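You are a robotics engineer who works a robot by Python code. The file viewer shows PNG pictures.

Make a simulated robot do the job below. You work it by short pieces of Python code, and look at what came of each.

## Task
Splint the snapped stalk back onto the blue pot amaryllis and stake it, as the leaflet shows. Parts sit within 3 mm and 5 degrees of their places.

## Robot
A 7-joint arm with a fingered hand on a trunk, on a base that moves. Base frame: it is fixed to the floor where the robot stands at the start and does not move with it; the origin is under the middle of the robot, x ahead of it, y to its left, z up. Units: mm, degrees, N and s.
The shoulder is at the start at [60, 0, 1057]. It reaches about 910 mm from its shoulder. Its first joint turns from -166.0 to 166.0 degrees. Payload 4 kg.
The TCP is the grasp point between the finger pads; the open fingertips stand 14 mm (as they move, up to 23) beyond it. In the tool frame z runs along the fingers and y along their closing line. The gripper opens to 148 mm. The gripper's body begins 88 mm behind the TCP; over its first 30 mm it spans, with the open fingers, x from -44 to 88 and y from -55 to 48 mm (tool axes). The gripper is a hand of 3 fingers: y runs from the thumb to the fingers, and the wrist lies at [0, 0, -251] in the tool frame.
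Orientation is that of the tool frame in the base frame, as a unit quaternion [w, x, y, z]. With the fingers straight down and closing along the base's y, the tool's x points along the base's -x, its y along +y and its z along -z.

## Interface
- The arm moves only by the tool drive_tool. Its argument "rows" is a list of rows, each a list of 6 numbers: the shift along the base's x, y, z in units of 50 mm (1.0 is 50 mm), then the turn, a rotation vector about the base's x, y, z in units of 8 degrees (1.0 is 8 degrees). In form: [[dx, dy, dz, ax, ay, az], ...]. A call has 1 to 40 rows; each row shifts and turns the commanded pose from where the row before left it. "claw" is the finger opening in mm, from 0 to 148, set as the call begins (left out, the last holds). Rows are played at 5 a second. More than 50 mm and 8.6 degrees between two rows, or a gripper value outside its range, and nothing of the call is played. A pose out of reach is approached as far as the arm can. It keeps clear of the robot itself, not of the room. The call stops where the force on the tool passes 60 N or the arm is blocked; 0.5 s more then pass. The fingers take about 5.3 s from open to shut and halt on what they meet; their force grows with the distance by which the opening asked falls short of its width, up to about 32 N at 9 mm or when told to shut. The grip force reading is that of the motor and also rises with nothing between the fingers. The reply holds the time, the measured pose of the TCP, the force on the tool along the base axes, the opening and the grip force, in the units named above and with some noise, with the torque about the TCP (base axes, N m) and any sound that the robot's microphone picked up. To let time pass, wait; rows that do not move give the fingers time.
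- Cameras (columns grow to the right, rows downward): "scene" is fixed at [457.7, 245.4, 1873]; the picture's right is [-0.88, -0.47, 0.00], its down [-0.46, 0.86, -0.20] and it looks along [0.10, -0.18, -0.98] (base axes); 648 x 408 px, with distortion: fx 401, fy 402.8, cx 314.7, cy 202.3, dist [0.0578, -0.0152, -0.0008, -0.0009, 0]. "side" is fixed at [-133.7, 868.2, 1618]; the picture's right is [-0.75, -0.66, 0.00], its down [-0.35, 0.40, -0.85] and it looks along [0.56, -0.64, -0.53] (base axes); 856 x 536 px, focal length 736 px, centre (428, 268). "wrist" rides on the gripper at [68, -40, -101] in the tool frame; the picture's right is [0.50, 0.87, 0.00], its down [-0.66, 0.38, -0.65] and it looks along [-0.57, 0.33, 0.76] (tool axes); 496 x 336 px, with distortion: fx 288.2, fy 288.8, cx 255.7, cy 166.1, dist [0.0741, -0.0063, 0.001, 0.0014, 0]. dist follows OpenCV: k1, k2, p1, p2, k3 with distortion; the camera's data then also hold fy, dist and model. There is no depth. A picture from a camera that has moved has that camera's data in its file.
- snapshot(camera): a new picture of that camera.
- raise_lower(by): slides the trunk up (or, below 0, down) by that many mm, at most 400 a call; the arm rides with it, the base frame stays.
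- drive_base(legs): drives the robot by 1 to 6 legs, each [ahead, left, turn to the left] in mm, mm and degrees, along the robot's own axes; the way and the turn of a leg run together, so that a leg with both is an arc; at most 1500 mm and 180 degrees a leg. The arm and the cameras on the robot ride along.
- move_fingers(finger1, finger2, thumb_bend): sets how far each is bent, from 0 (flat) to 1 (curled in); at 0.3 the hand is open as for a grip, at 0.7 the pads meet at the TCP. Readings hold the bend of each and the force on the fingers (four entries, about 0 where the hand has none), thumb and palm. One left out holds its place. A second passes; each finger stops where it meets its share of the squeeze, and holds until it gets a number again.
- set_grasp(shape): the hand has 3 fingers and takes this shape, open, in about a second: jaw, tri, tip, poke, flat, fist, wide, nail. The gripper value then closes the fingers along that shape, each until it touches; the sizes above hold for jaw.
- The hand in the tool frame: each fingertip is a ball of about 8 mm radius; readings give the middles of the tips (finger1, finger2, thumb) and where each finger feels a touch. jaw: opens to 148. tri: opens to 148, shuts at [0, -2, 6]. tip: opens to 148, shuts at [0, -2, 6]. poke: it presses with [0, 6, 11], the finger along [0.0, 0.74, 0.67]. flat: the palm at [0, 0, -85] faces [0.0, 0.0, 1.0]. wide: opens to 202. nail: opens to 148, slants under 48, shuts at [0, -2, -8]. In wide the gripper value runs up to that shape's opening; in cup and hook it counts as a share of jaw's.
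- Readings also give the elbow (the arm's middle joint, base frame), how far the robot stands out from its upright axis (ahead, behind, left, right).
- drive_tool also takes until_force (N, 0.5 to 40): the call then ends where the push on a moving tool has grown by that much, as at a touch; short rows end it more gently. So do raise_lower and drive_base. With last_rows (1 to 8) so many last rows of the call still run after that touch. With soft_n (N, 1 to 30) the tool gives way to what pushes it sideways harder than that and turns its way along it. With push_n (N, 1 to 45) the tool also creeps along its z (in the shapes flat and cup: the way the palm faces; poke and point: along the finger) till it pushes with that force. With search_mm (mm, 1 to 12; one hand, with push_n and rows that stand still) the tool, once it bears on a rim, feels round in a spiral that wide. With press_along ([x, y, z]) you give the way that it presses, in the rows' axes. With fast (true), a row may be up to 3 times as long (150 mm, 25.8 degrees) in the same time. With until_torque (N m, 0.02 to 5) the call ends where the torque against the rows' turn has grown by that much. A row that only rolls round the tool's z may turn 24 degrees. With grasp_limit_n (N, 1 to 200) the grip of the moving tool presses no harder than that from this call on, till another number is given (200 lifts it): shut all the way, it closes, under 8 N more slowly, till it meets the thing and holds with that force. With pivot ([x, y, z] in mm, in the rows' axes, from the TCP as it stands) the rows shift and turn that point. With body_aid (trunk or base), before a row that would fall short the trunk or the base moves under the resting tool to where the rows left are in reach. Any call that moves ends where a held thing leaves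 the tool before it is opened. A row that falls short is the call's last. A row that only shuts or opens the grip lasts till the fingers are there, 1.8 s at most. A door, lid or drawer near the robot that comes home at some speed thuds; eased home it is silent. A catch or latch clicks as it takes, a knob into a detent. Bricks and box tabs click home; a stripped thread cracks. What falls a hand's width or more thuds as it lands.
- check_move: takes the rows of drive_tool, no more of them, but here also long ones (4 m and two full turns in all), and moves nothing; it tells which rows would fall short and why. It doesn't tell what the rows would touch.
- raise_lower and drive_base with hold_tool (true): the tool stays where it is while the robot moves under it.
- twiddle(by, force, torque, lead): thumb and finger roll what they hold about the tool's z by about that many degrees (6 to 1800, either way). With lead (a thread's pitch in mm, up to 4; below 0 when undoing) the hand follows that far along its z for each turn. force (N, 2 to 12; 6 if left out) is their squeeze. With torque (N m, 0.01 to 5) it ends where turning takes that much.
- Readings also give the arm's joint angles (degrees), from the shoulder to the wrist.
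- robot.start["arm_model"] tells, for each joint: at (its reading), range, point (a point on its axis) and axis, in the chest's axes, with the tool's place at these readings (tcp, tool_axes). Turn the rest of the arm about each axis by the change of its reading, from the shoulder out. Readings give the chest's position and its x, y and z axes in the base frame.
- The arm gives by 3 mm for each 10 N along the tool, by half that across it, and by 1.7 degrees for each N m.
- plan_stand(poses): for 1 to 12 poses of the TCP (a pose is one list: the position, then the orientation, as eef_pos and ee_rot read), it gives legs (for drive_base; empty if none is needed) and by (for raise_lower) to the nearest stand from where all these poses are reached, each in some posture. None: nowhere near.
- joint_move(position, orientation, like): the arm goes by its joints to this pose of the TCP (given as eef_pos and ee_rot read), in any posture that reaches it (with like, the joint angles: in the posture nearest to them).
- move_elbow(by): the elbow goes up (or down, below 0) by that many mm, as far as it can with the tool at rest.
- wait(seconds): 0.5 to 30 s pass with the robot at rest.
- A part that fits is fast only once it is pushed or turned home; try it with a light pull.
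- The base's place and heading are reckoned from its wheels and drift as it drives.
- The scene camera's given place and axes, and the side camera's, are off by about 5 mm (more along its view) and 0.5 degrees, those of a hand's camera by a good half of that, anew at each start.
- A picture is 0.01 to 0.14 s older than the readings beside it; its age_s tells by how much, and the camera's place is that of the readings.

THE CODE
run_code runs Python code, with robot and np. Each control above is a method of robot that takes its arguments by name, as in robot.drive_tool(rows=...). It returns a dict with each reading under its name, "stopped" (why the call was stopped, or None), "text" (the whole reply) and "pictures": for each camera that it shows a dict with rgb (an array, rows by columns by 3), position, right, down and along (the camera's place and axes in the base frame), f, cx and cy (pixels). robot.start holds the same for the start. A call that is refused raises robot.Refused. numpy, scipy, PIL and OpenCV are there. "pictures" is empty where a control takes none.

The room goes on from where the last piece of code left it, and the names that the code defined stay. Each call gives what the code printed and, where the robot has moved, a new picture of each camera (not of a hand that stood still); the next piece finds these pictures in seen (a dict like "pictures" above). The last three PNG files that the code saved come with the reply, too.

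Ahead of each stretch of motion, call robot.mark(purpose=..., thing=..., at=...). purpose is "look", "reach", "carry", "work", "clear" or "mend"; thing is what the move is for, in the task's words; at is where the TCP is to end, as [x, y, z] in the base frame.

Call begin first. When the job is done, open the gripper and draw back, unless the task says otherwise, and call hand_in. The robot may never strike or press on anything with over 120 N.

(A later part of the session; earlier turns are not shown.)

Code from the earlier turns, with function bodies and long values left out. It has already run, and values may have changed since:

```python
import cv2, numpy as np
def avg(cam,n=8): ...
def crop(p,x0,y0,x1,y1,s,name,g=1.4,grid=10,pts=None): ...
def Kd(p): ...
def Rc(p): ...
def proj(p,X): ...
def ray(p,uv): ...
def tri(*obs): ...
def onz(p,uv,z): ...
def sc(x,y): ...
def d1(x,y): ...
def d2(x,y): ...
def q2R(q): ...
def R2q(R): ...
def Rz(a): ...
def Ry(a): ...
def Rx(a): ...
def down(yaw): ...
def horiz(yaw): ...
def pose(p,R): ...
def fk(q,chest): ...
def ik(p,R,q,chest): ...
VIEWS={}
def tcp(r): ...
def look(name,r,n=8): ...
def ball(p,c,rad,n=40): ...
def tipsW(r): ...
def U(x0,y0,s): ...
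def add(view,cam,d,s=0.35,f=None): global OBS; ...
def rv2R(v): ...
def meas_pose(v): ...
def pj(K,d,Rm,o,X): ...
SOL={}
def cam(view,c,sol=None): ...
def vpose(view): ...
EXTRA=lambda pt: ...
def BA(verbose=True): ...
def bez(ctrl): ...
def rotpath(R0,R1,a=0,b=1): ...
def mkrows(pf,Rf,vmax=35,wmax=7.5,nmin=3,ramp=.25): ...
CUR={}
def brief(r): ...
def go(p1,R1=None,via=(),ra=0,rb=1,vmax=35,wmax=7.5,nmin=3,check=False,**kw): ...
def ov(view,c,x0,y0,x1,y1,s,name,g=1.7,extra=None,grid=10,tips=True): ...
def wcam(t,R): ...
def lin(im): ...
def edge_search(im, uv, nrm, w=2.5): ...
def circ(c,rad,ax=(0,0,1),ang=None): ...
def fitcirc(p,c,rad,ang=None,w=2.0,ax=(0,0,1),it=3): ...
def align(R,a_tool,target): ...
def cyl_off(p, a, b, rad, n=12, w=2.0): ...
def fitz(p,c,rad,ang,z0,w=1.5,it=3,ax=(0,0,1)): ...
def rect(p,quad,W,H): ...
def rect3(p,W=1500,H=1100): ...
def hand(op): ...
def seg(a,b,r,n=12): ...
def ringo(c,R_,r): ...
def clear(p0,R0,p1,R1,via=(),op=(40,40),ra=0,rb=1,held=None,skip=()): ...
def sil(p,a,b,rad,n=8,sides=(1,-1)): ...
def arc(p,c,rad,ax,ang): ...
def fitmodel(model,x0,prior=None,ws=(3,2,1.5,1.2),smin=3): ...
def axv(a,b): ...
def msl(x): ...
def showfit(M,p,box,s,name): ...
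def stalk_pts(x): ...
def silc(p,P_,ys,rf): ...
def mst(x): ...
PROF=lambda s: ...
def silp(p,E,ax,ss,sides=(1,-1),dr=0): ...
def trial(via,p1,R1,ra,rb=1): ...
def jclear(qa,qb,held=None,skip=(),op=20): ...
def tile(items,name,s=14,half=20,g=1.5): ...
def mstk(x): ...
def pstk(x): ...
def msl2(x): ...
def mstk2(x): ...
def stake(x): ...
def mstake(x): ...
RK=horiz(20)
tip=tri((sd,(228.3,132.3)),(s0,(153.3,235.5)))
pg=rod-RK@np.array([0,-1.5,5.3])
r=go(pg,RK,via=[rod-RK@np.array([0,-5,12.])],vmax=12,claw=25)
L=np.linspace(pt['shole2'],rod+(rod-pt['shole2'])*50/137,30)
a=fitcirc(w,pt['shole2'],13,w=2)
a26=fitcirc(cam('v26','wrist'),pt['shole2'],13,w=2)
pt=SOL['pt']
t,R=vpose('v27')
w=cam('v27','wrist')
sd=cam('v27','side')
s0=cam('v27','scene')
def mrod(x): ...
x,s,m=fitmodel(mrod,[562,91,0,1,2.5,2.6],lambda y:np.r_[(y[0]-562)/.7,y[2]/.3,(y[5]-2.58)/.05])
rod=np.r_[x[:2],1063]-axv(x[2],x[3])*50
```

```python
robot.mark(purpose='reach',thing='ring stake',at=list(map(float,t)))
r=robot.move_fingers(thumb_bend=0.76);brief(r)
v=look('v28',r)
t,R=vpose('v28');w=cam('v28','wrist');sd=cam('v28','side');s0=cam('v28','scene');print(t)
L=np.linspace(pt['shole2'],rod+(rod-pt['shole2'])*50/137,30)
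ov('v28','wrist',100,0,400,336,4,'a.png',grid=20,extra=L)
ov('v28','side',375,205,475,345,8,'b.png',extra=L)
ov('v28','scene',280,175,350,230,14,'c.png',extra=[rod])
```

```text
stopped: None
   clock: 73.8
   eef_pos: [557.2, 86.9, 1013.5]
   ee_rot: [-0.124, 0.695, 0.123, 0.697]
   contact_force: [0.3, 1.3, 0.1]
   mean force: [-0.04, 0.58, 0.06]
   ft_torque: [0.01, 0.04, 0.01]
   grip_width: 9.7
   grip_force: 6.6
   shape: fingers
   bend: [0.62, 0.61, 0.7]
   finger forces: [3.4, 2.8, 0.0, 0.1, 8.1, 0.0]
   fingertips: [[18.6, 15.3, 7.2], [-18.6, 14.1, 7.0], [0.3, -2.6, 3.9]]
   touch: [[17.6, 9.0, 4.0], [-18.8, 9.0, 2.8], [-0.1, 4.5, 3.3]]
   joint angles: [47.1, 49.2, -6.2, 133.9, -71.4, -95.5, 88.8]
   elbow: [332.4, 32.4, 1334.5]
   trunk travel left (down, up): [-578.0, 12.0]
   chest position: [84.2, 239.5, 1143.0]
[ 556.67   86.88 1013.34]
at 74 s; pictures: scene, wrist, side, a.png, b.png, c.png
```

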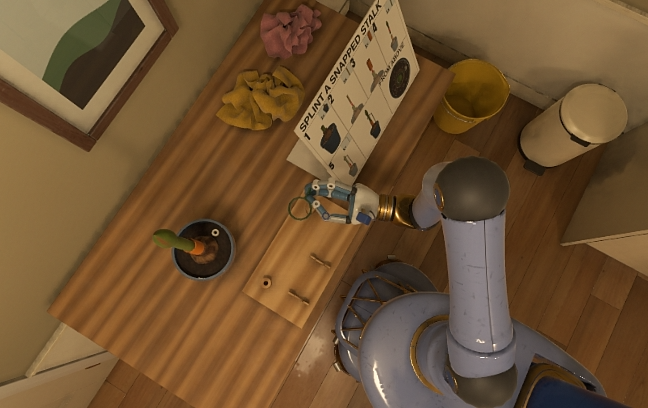

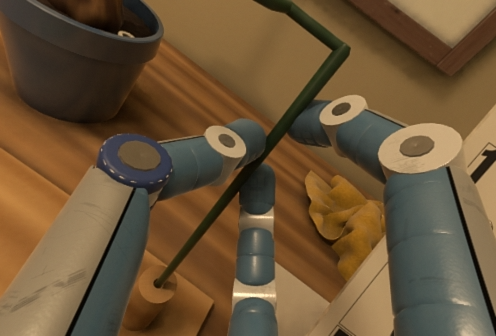

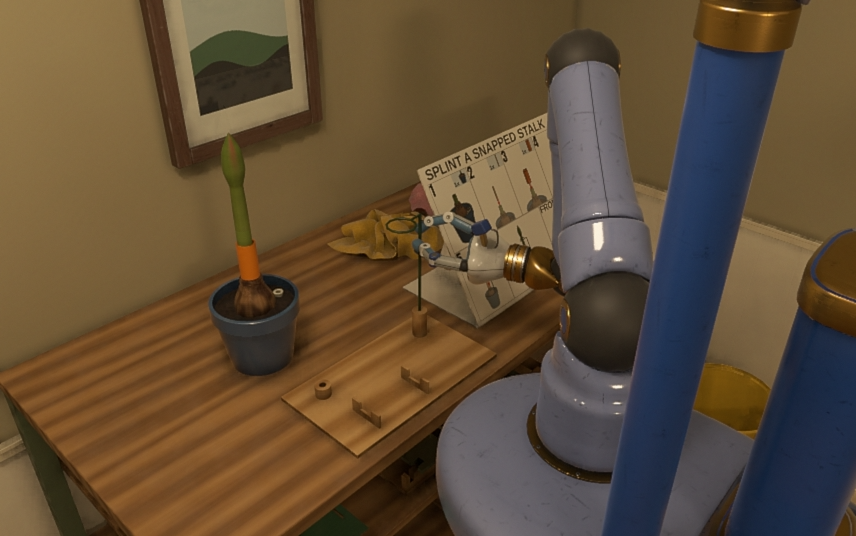

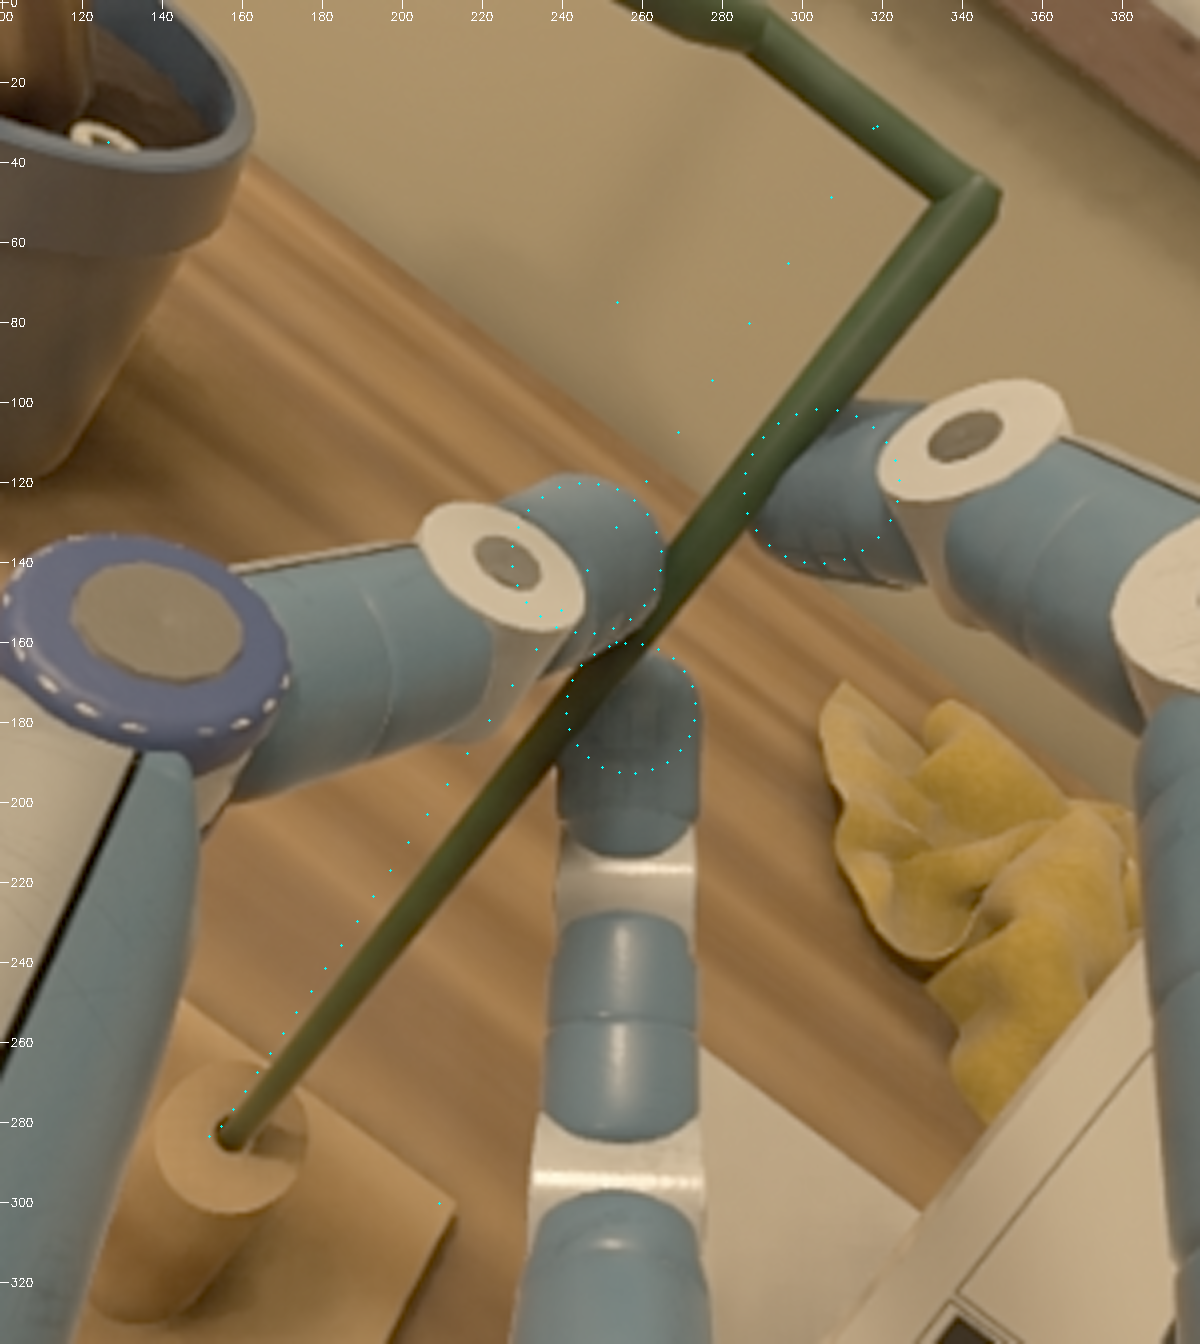

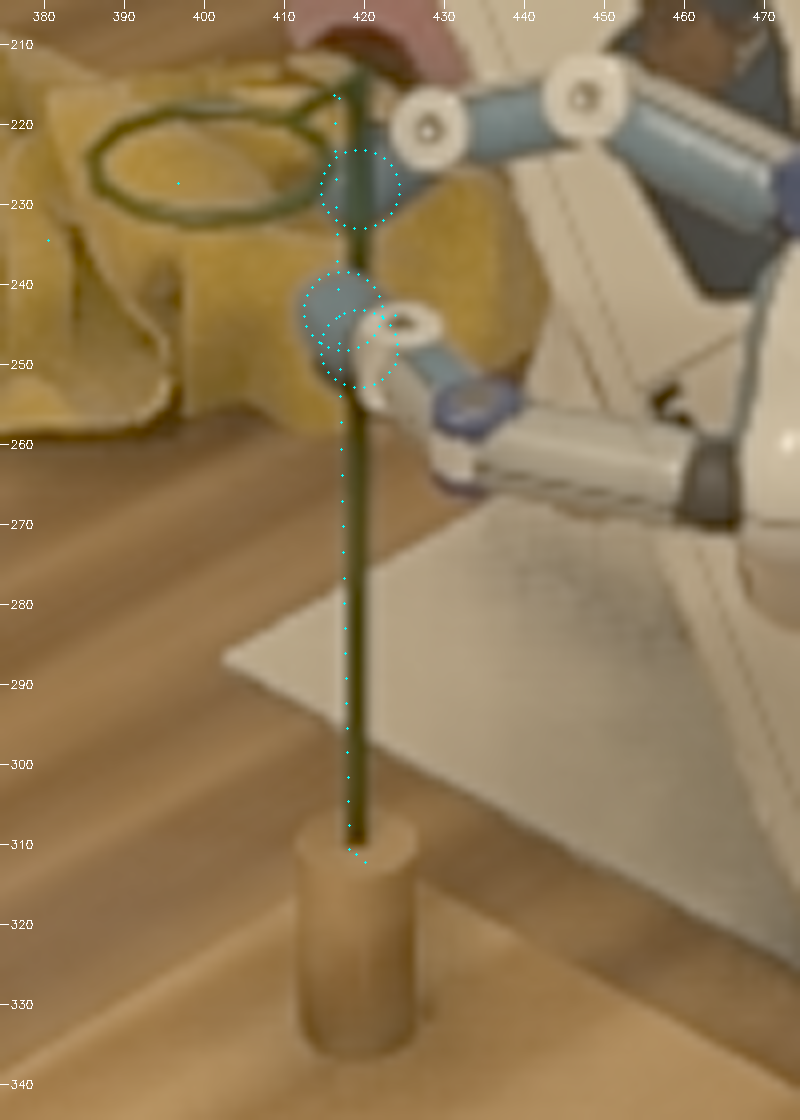

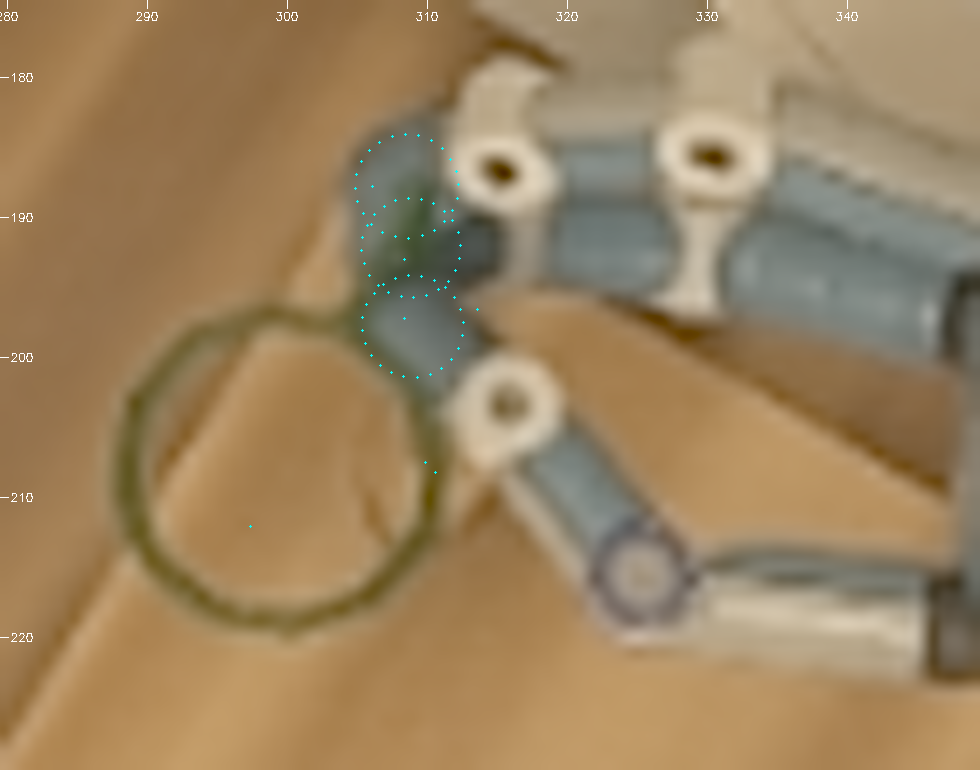

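```python
add('v28','wrist',{'socket':(125.5,35)},.8);add('v28','side',{'tip2':(416.7,243)},.5);BA(False);pt=SOL['pt']
t,R=vpose('v28');w=cam('v28','wrist');sd=cam('v28','side');s0=cam('v28','scene')
h=fitcirc(w,onz(w,(157.3,283),876.3),13,w=2);print(h)
g=fitcirc(s0,onz(s0,(299.4,208),1063),25,w=1);print(g)
top=tri((w,(344.5,48)),(sd,(419.3,213.5)));print(top)
x,s,m=fitmodel(mrod,[*top[0][:2],0,-1.2,2.5,2.6],lambda y:np.r_[((np.r_[y[:2],1063]-axv(y[2],y[3])*186.7)[:2]-h[0][:2])/.7,(y[5]-2.6)/.05]);print(x,s,m)
rod=np.r_[x[:2],1063]-axv(x[2],x[3])*50;print(t,rod,R.T@(rod-t),'rod-hole',rod-h[0]);d=g[0][:2]-x[:2];print('ring dir',np.degrees(np.arctan2(d[1],d[0])),np.linalg.norm(d))
d=pt['stump']-pt['socket'];print('need',np.degrees(np.arctan2(d[1],d[0])),np.linalg.norm(d[:2]))
```

```text
(array([562.84,  84.42, 876.3 ]), np.float64(13.09), array([158.2 , 282.78]), 0.1)
(array([ 560.29,  127.65, 1063.  ]), np.float64(24.85), array([299.56, 207.99]), 0.1)
(array([ 563.7 ,   80.73, 1063.16]), [array([-0.4,  0.2]), array([ 0. , -0.1])])
[562.95  80.88   0.06  -0.94   2.43   2.63] [0.46 0.06 0.2  0.03 0.13 0.03] 0.10319460509860084
[ 557.16   86.78 1013.44] [ 562.9    81.7  1013.01] [-0.44  6.75  3.65] rod-hole [  0.06  -2.72 136.71]
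ring dir 93.25497095722599 46.84422697697209
need 88.36159132325346 46.682698394999
at 74 s; pictures: none, as the robot has not moved
```

```python
CUR['p'],CUR['R']=t.copy(),R.copy();p0=t.copy();d=np.array([0,2.7,0])
robot.mark(purpose='carry',thing='ring stake',at=[720,260,1190])
r=go(p0+d+[0,0,68],R,via=[p0+d+[0,0,1],p0+d+[0,0,3],p0+d+[0,0,10]],vmax=9)
v=look('v29',r)
t,R=vpose('v29');w=cam('v29','wrist');sd=cam('v29','side');s0=cam('v29','scene');print(t)
ov('v29','wrist',100,0,400,336,4,'a.png',grid=20)
ov('v29','side',375,165,475,345,6,'b.png')
ov('v29','scene',280,170,350,225,14,'c.png')
```

```text
stopped: None
   clock: 76.4
   eef_pos: [557.3, 88.0, 1080.9]
   ee_rot: [-0.124, 0.695, 0.124, 0.697]
   contact_force: [0.0, 0.6, 0.2]
   ft_torque: [0.0, 0.04, -0.05]
   grip_width: 9.7
   grip_force: 7.3
   shape: fingers
   bend: [0.61, 0.61, 0.7]
   finger forces: [3.6, 3.7, 0.1, 0.0, 8.0, 0.0]
   fingertips: [[18.6, 15.3, 7.2], [-18.6, 14.1, 7.0], [0.4, -0.7, 2.9]]
   touch: [[19.5, 9.5, 4.0], [-19.2, 8.8, 3.8], [0.2, 3.9, 3.4]]
   joint angles: [46.8, 35.4, -6.6, 138.3, -71.9, -91.8, 97.3]
   elbow: [294.1, 70.8, 1399.0]
   joints allow a turn about the tool's z of: [70.0, -280.0]
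   trunk travel left (down, up): [-578.0, 12.0]
   chest position: [84.2, 239.5, 1143.0]
[ 556.96   89.   1081.05]
at 76 s; pictures: scene, wrist, side, a.png, b.png, c.png
```

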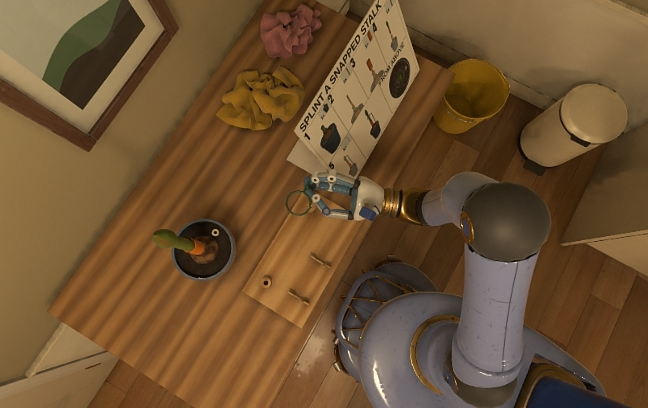

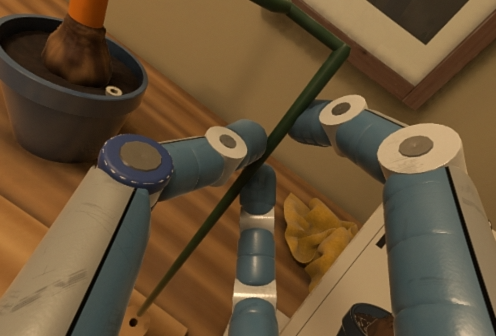

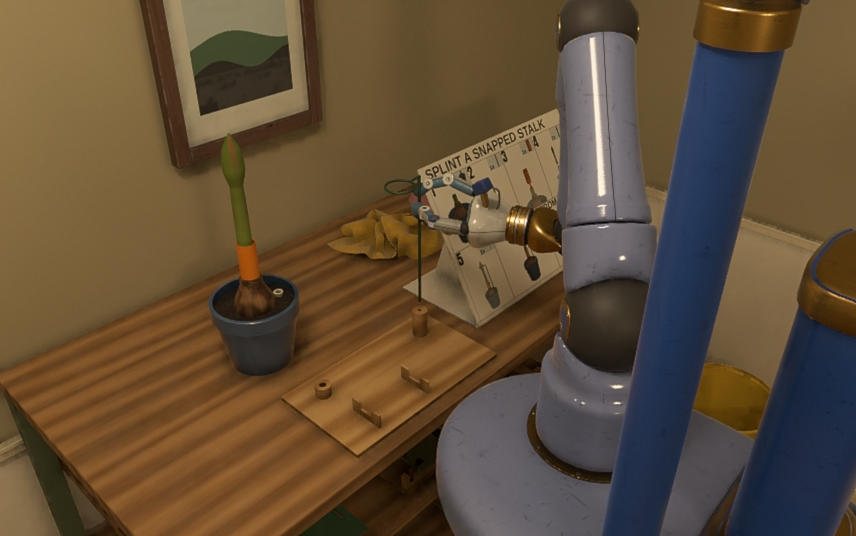

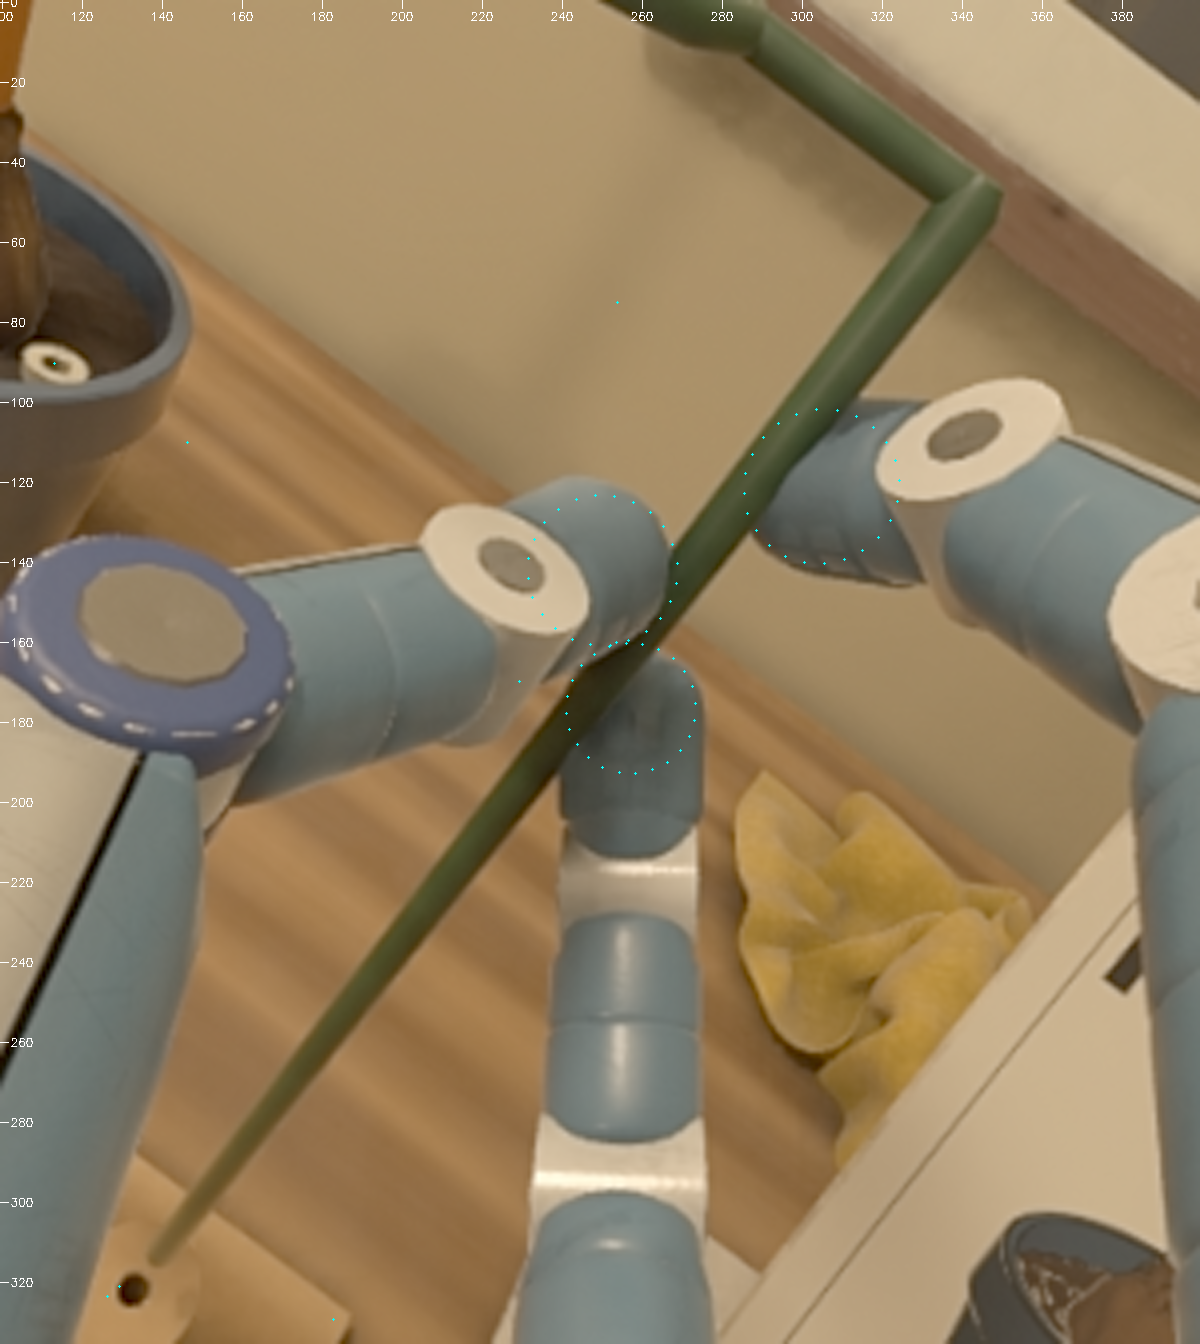

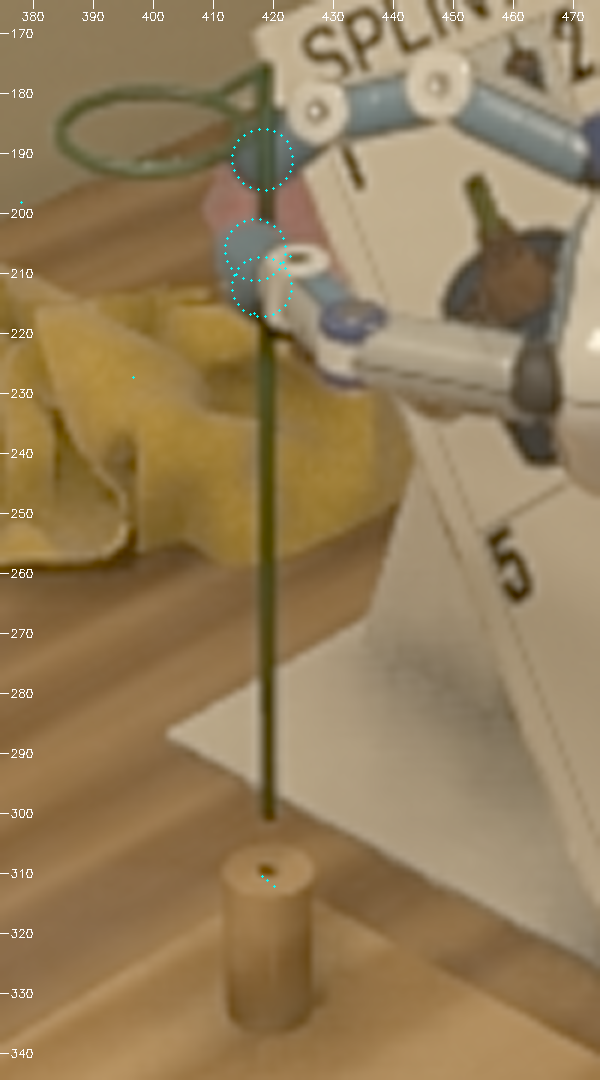

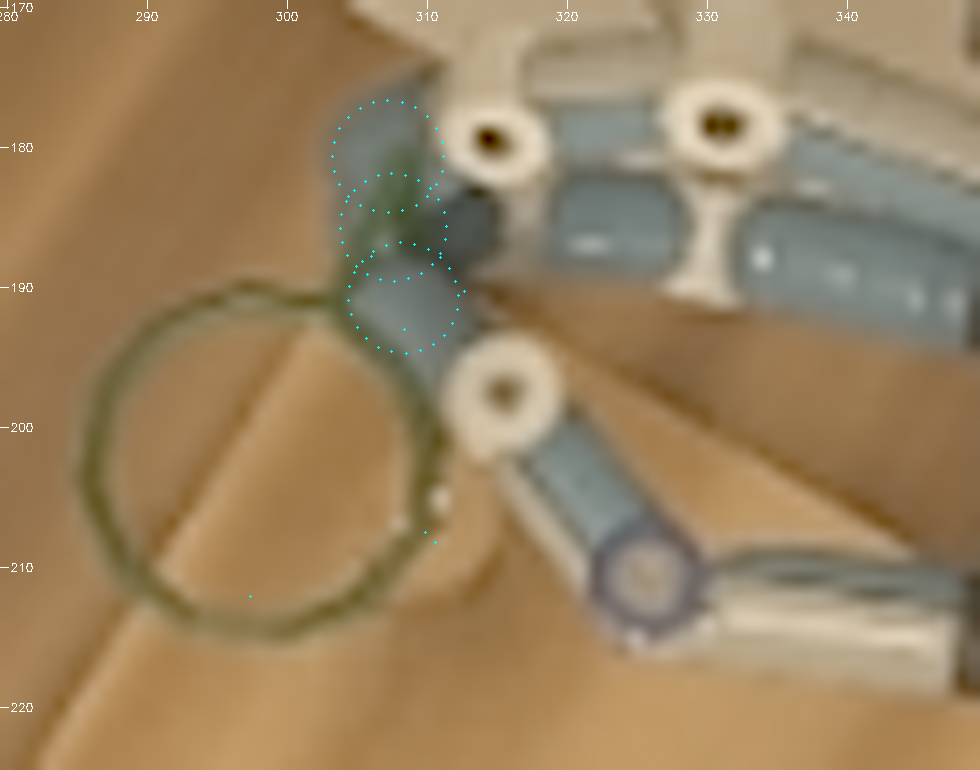

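```python
c=fitcirc(w,pt['socket'],8.1,w=1.5);add('v29','wrist',{'socket':c[2]},.4);BA(False);pt=SOL['pt']
t,R=vpose('v29');w=cam('v29','wrist');sd=cam('v29','side');s0=cam('v29','scene')
def ringc(p,c,ax,ang,R0=23.3,wr=2.0):
    # both silhouette edges of the ring's wire
    A=circ(c,R0,ax,np.array(ang,float));B=circ(c,R0,ax,np.array(ang,float)+.5);X=[];X2=[]
    for a,b in zip(A,B):
        _,u,v_=sil(p,a,b,wr,1);X.append(u);X2.append(v_)
    return p,np.vstack(X),np.vstack(X2)
RA={'sd':list(range(-60,30,10))+list(range(90,190,10)),'s0':range(-60,230,10)}
def mstake(x):
    top,ax,d=stake(x);c=top+d*46.8
    return [sil(sd,top-ax*228,top-ax*95,2.45,16),sil(w,top-ax*225,top-ax*85,2.6,20),sil(w,top-ax*24,top-ax*8,2.6,8),sil(w,top+d*7,top+d*19,2.05,6),ringc(sd,c,ax,RA['sd']),ringc(s0,c,ax,RA['s0'])]
END=[(sd,(419.3,300.8)),(w,(138.6,314))]
def pst(x):
    top,ax,d=stake(x);return np.concatenate([(proj(p,top-ax*x[6])[0]-uv)/.5 for p,uv in END])
x,s,m=fitmodel(mstake,[562.8,83.3,1130.6,0,-.7,93,236],pst,ws=(2,1.5,1,1));print(x,s,m)
def intool(x,t,R):
    top,ax,d=stake(x);return R.T@(top-t),R.T@ax,R.T@d
kT,kA,kD=intool(x,t,R);KL=x[6];print(kT,kA,kD,'grip',kT-kA*kT[0]/kA[0])
M=mstake(x);showfit(M,w,(120,0,370,336),3,'a.png');showfit(M,sd,(375,165,440,310),7,'b.png');showfit(M,s0,(280,170,325,220),14,'c.png')
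def stakeR(axis,dirn):
    a=np.array(axis,float);a/=np.linalg.norm(a);d=np.array(dirn,float);d-=a*(d@a);d/=np.linalg.norm(d)
    return np.c_[a,d,np.cross(a,d)]@np.c_[kA,kD,np.cross(kA,kD)].T
bud=np.array([726.2,303.2,1170.]);so=pt['socket']
R1=stakeR([0,0,1],bud-so);p1=np.r_[so[:2]+[0,.6],1240]-R1@kT;print(p1,R1[:,2])
heldK=np.vstack([seg(kT,kT-kA*KL,2.6,50),np.c_[circ(kT+kD*46.8,23.3,kA),np.full(36,2)]])
CUR['p'],CUR['R']=t.copy(),R.copy();via=[[575,100,1170],[640,165,1235],[p1[0]-10,p1[1]-10,1225]]
clear(t,R,p1,R1,via,op=(20,20),held=heldK,skip=('stake',))
rows=mkrows(bez([t,*via,p1]),rotpath(R,R1),22,7.5);print(len(rows),robot.check_move(rows=rows+[[0,0,-2.6,0,0,0],[-.9,-.3,0,0,0,0]])['text'])
```

```text
[ 563.77   83.01 1130.1     0.71   -0.42   95.8   233.93] [0.57 0.07 0.09 0.19 0.03 0.7  0.81] 0.21106734753614603
[49.09  8.11  4.55] [1.   0.01 0.01] [ 0.01 -0.97  0.25] grip [0.   7.59 3.95]
[ 720.07  262.19 1190.77] [0.97 0.24 0.01]
{'pot': (65.3, 1.0), 'stump': (30.6, 1.0), 'dowel': (38.1, 1.0), 'stalk': (-4.2, 1.0), 'sleeve': (28.3, 1.0), 'dholder': (212.2, 0.0), 'leaflet': (78.4, 0.0), 'cradle': (126.1, 0.0), 'table': (66.6, 0.0)}
19 every row is in reach
fingertips at the last pose, as now bent (base frame): [[686.0, 234.0, 1080.0], [687.0, 234.0, 1043.0], [679.0, 248.0, 1061.0]]
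at 76 s; pictures: scene, wrist, side, a.png, b.png, c.png
```

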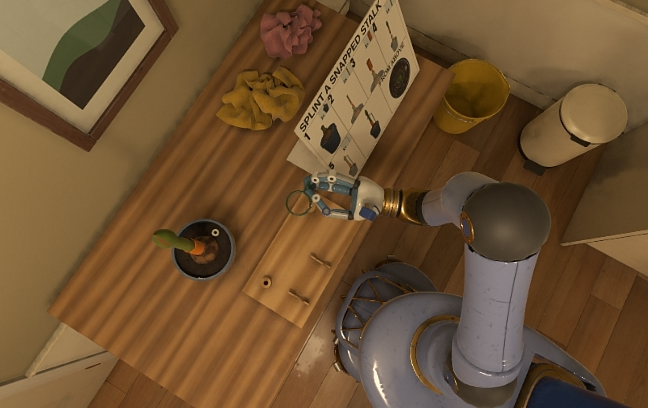

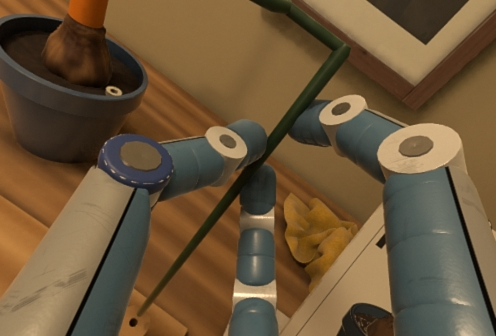

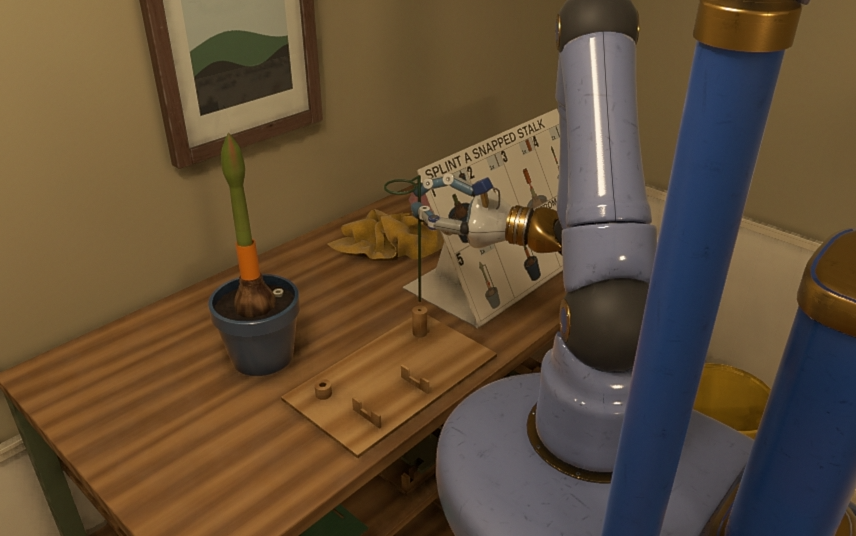

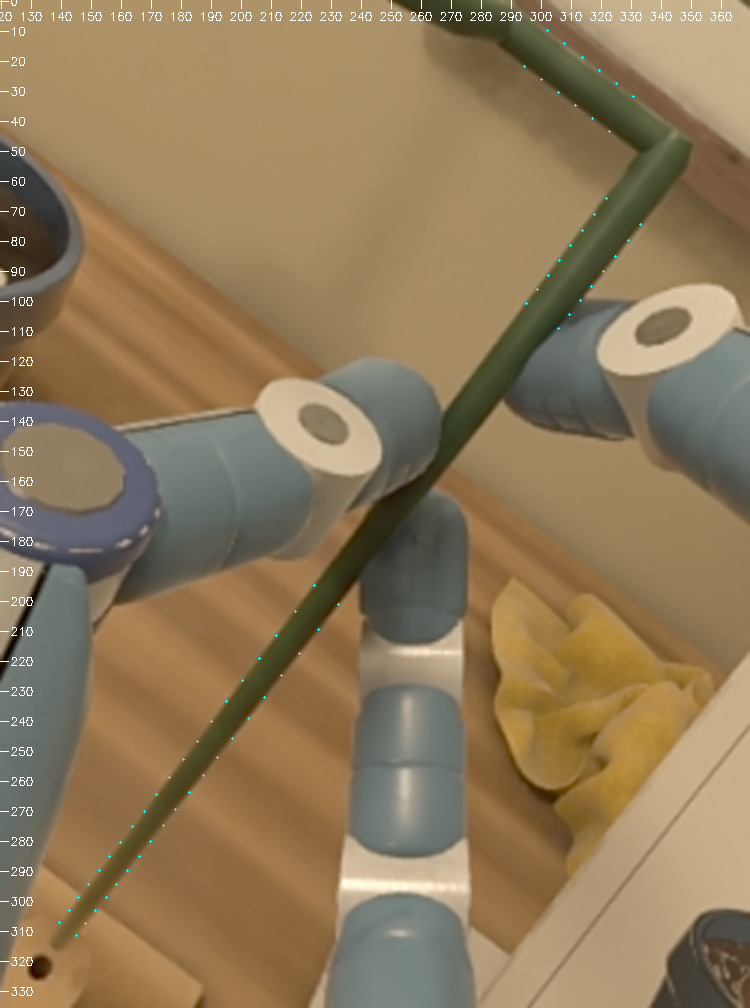

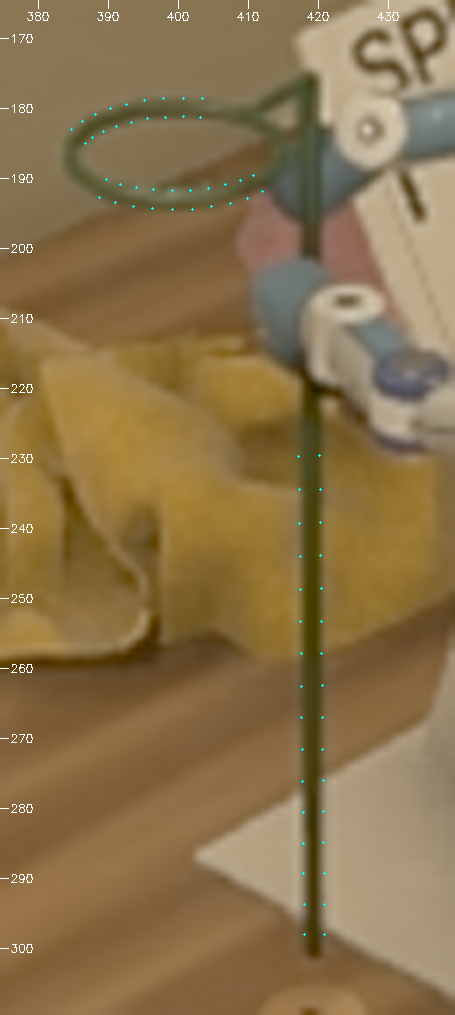

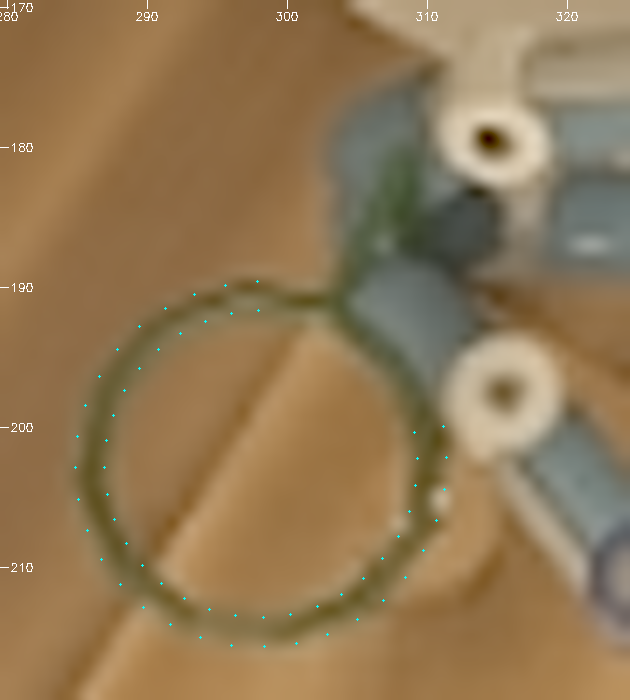

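```python
K2=tri((s0,(315.5,197.5)),(sd,(422.8,207.5)),(w,(227.3,140.5)));K1=tri((s0,(326,210.5)),(sd,(433.7,217)),(w,(140.3,155)))
k2=R.T@(K2[0]-t);k1=R.T@(K1[0]-t);print(k2,K2[1],k1,K1[1])
budT=(kT-kA*kT[0]/kA[0]+kD*47.5)[1:];tipT=np.array([-1.5,3.3]);print(budT)
for nm,a,b,rr in(('distal',tipT,k2[1:],9),('knuckle2',k2[1:],k2[1:],9),('middle',k2[1:],k1[1:],9.5),('knuckle1',k1[1:],k1[1:],11)):
    print(nm,min(np.linalg.norm(a+(b-a)*s-budT) for s in np.linspace(0,1,21))-rr)
sd26=cam('v26','side')
for z in(1150,1160,1170,1180,1190):
    n=np.array([.54,.84,0]);c=np.array([726.2,303.2,z])
    print(z,fitmodel(lambda y:[sil(sd26,c+n*y[0]-[0,0,2],c+n*y[0]+[0,0,2],y[1],4)],[0,16.5],ws=(2,1.5),smin=1)[0])
```

```text
[  7.45 -13.88 -12.96] [array([-0.4,  0. ]), array([0.7, 0.2]), array([ 0.1, -0.9])] [  8.43 -37.46 -38.47] [array([-0.1,  0.2]), array([-0.1, -0.3]), array([0.3, 1.8])]
[-38.43  15.73]
distal 27.910715419231366
knuckle2 28.759192180680607
middle 28.259192180680607
knuckle1 43.204673507594634
1150 [ 0.24 12.18]
1160 [ 0.44 14.73]
1170 [ 0.48 16.17]
1180 [ 0.52 16.1 ]
1190 [ 0.45 15.04]
at 76 s; pictures: none, as the robot has not moved
```

```python
robot.mark(purpose='carry',thing='ring stake',at=list(map(float,p1)))
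r=go(p1,R1,via,vmax=24)
v=look('v30',r)
t,R=vpose('v30');w=cam('v30','wrist');sd=cam('v30','side');s0=cam('v30','scene');print(t)
def stakepts(t,R): return np.vstack([np.linspace(kT,kT-kA*KL,20),circ(kT+kD*46.8,23.3,kA)])@R.T+t
ov('v30','wrist',0,0,400,336,3.5,'a.png',grid=20,extra=stakepts(t,R))
ov('v30','side',195,100,315,320,5,'b.png',extra=stakepts(t,R))
ov('v30','scene',125,185,240,275,10,'c.png',extra=stakepts(t,R))
```

```text
stopped: None
   clock: 80.3
   eef_pos: [721.4, 260.1, 1190.2]
   ee_rot: [-0.081, 0.699, 0.089, 0.705]
   contact_force: [0.7, 0.5, 0.4]
   ft_torque: [-0.02, 0.01, -0.02]
   grip_width: 9.7
   grip_force: 7.4
   shape: fingers
   bend: [0.61, 0.61, 0.7]
   finger forces: [3.6, 3.7, 0.0, 0.1, 8.1, 0.0]
   fingertips: [[18.6, 15.3, 7.2], [-18.6, 14.1, 7.0], [0.4, -0.7, 2.9]]
   touch: [[18.9, 9.8, 4.4], [-18.9, 9.2, 4.0], [0.4, 4.2, 3.1]]
   joint angles: [17.8, 19.1, 12.5, 131.3, -22.6, -60.9, 96.7]
   elbow: [283.9, 204.3, 1448.2]
   joints allow a turn about the tool's z of: [210.0, -360.0]
   trunk travel left (down, up): [-578.0, 12.0]
   chest position: [84.4, 239.5, 1143.0]
[ 720.69  260.88 1190.91]
at 80 s; pictures: scene, wrist, side, a.png, b.png, c.png
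```

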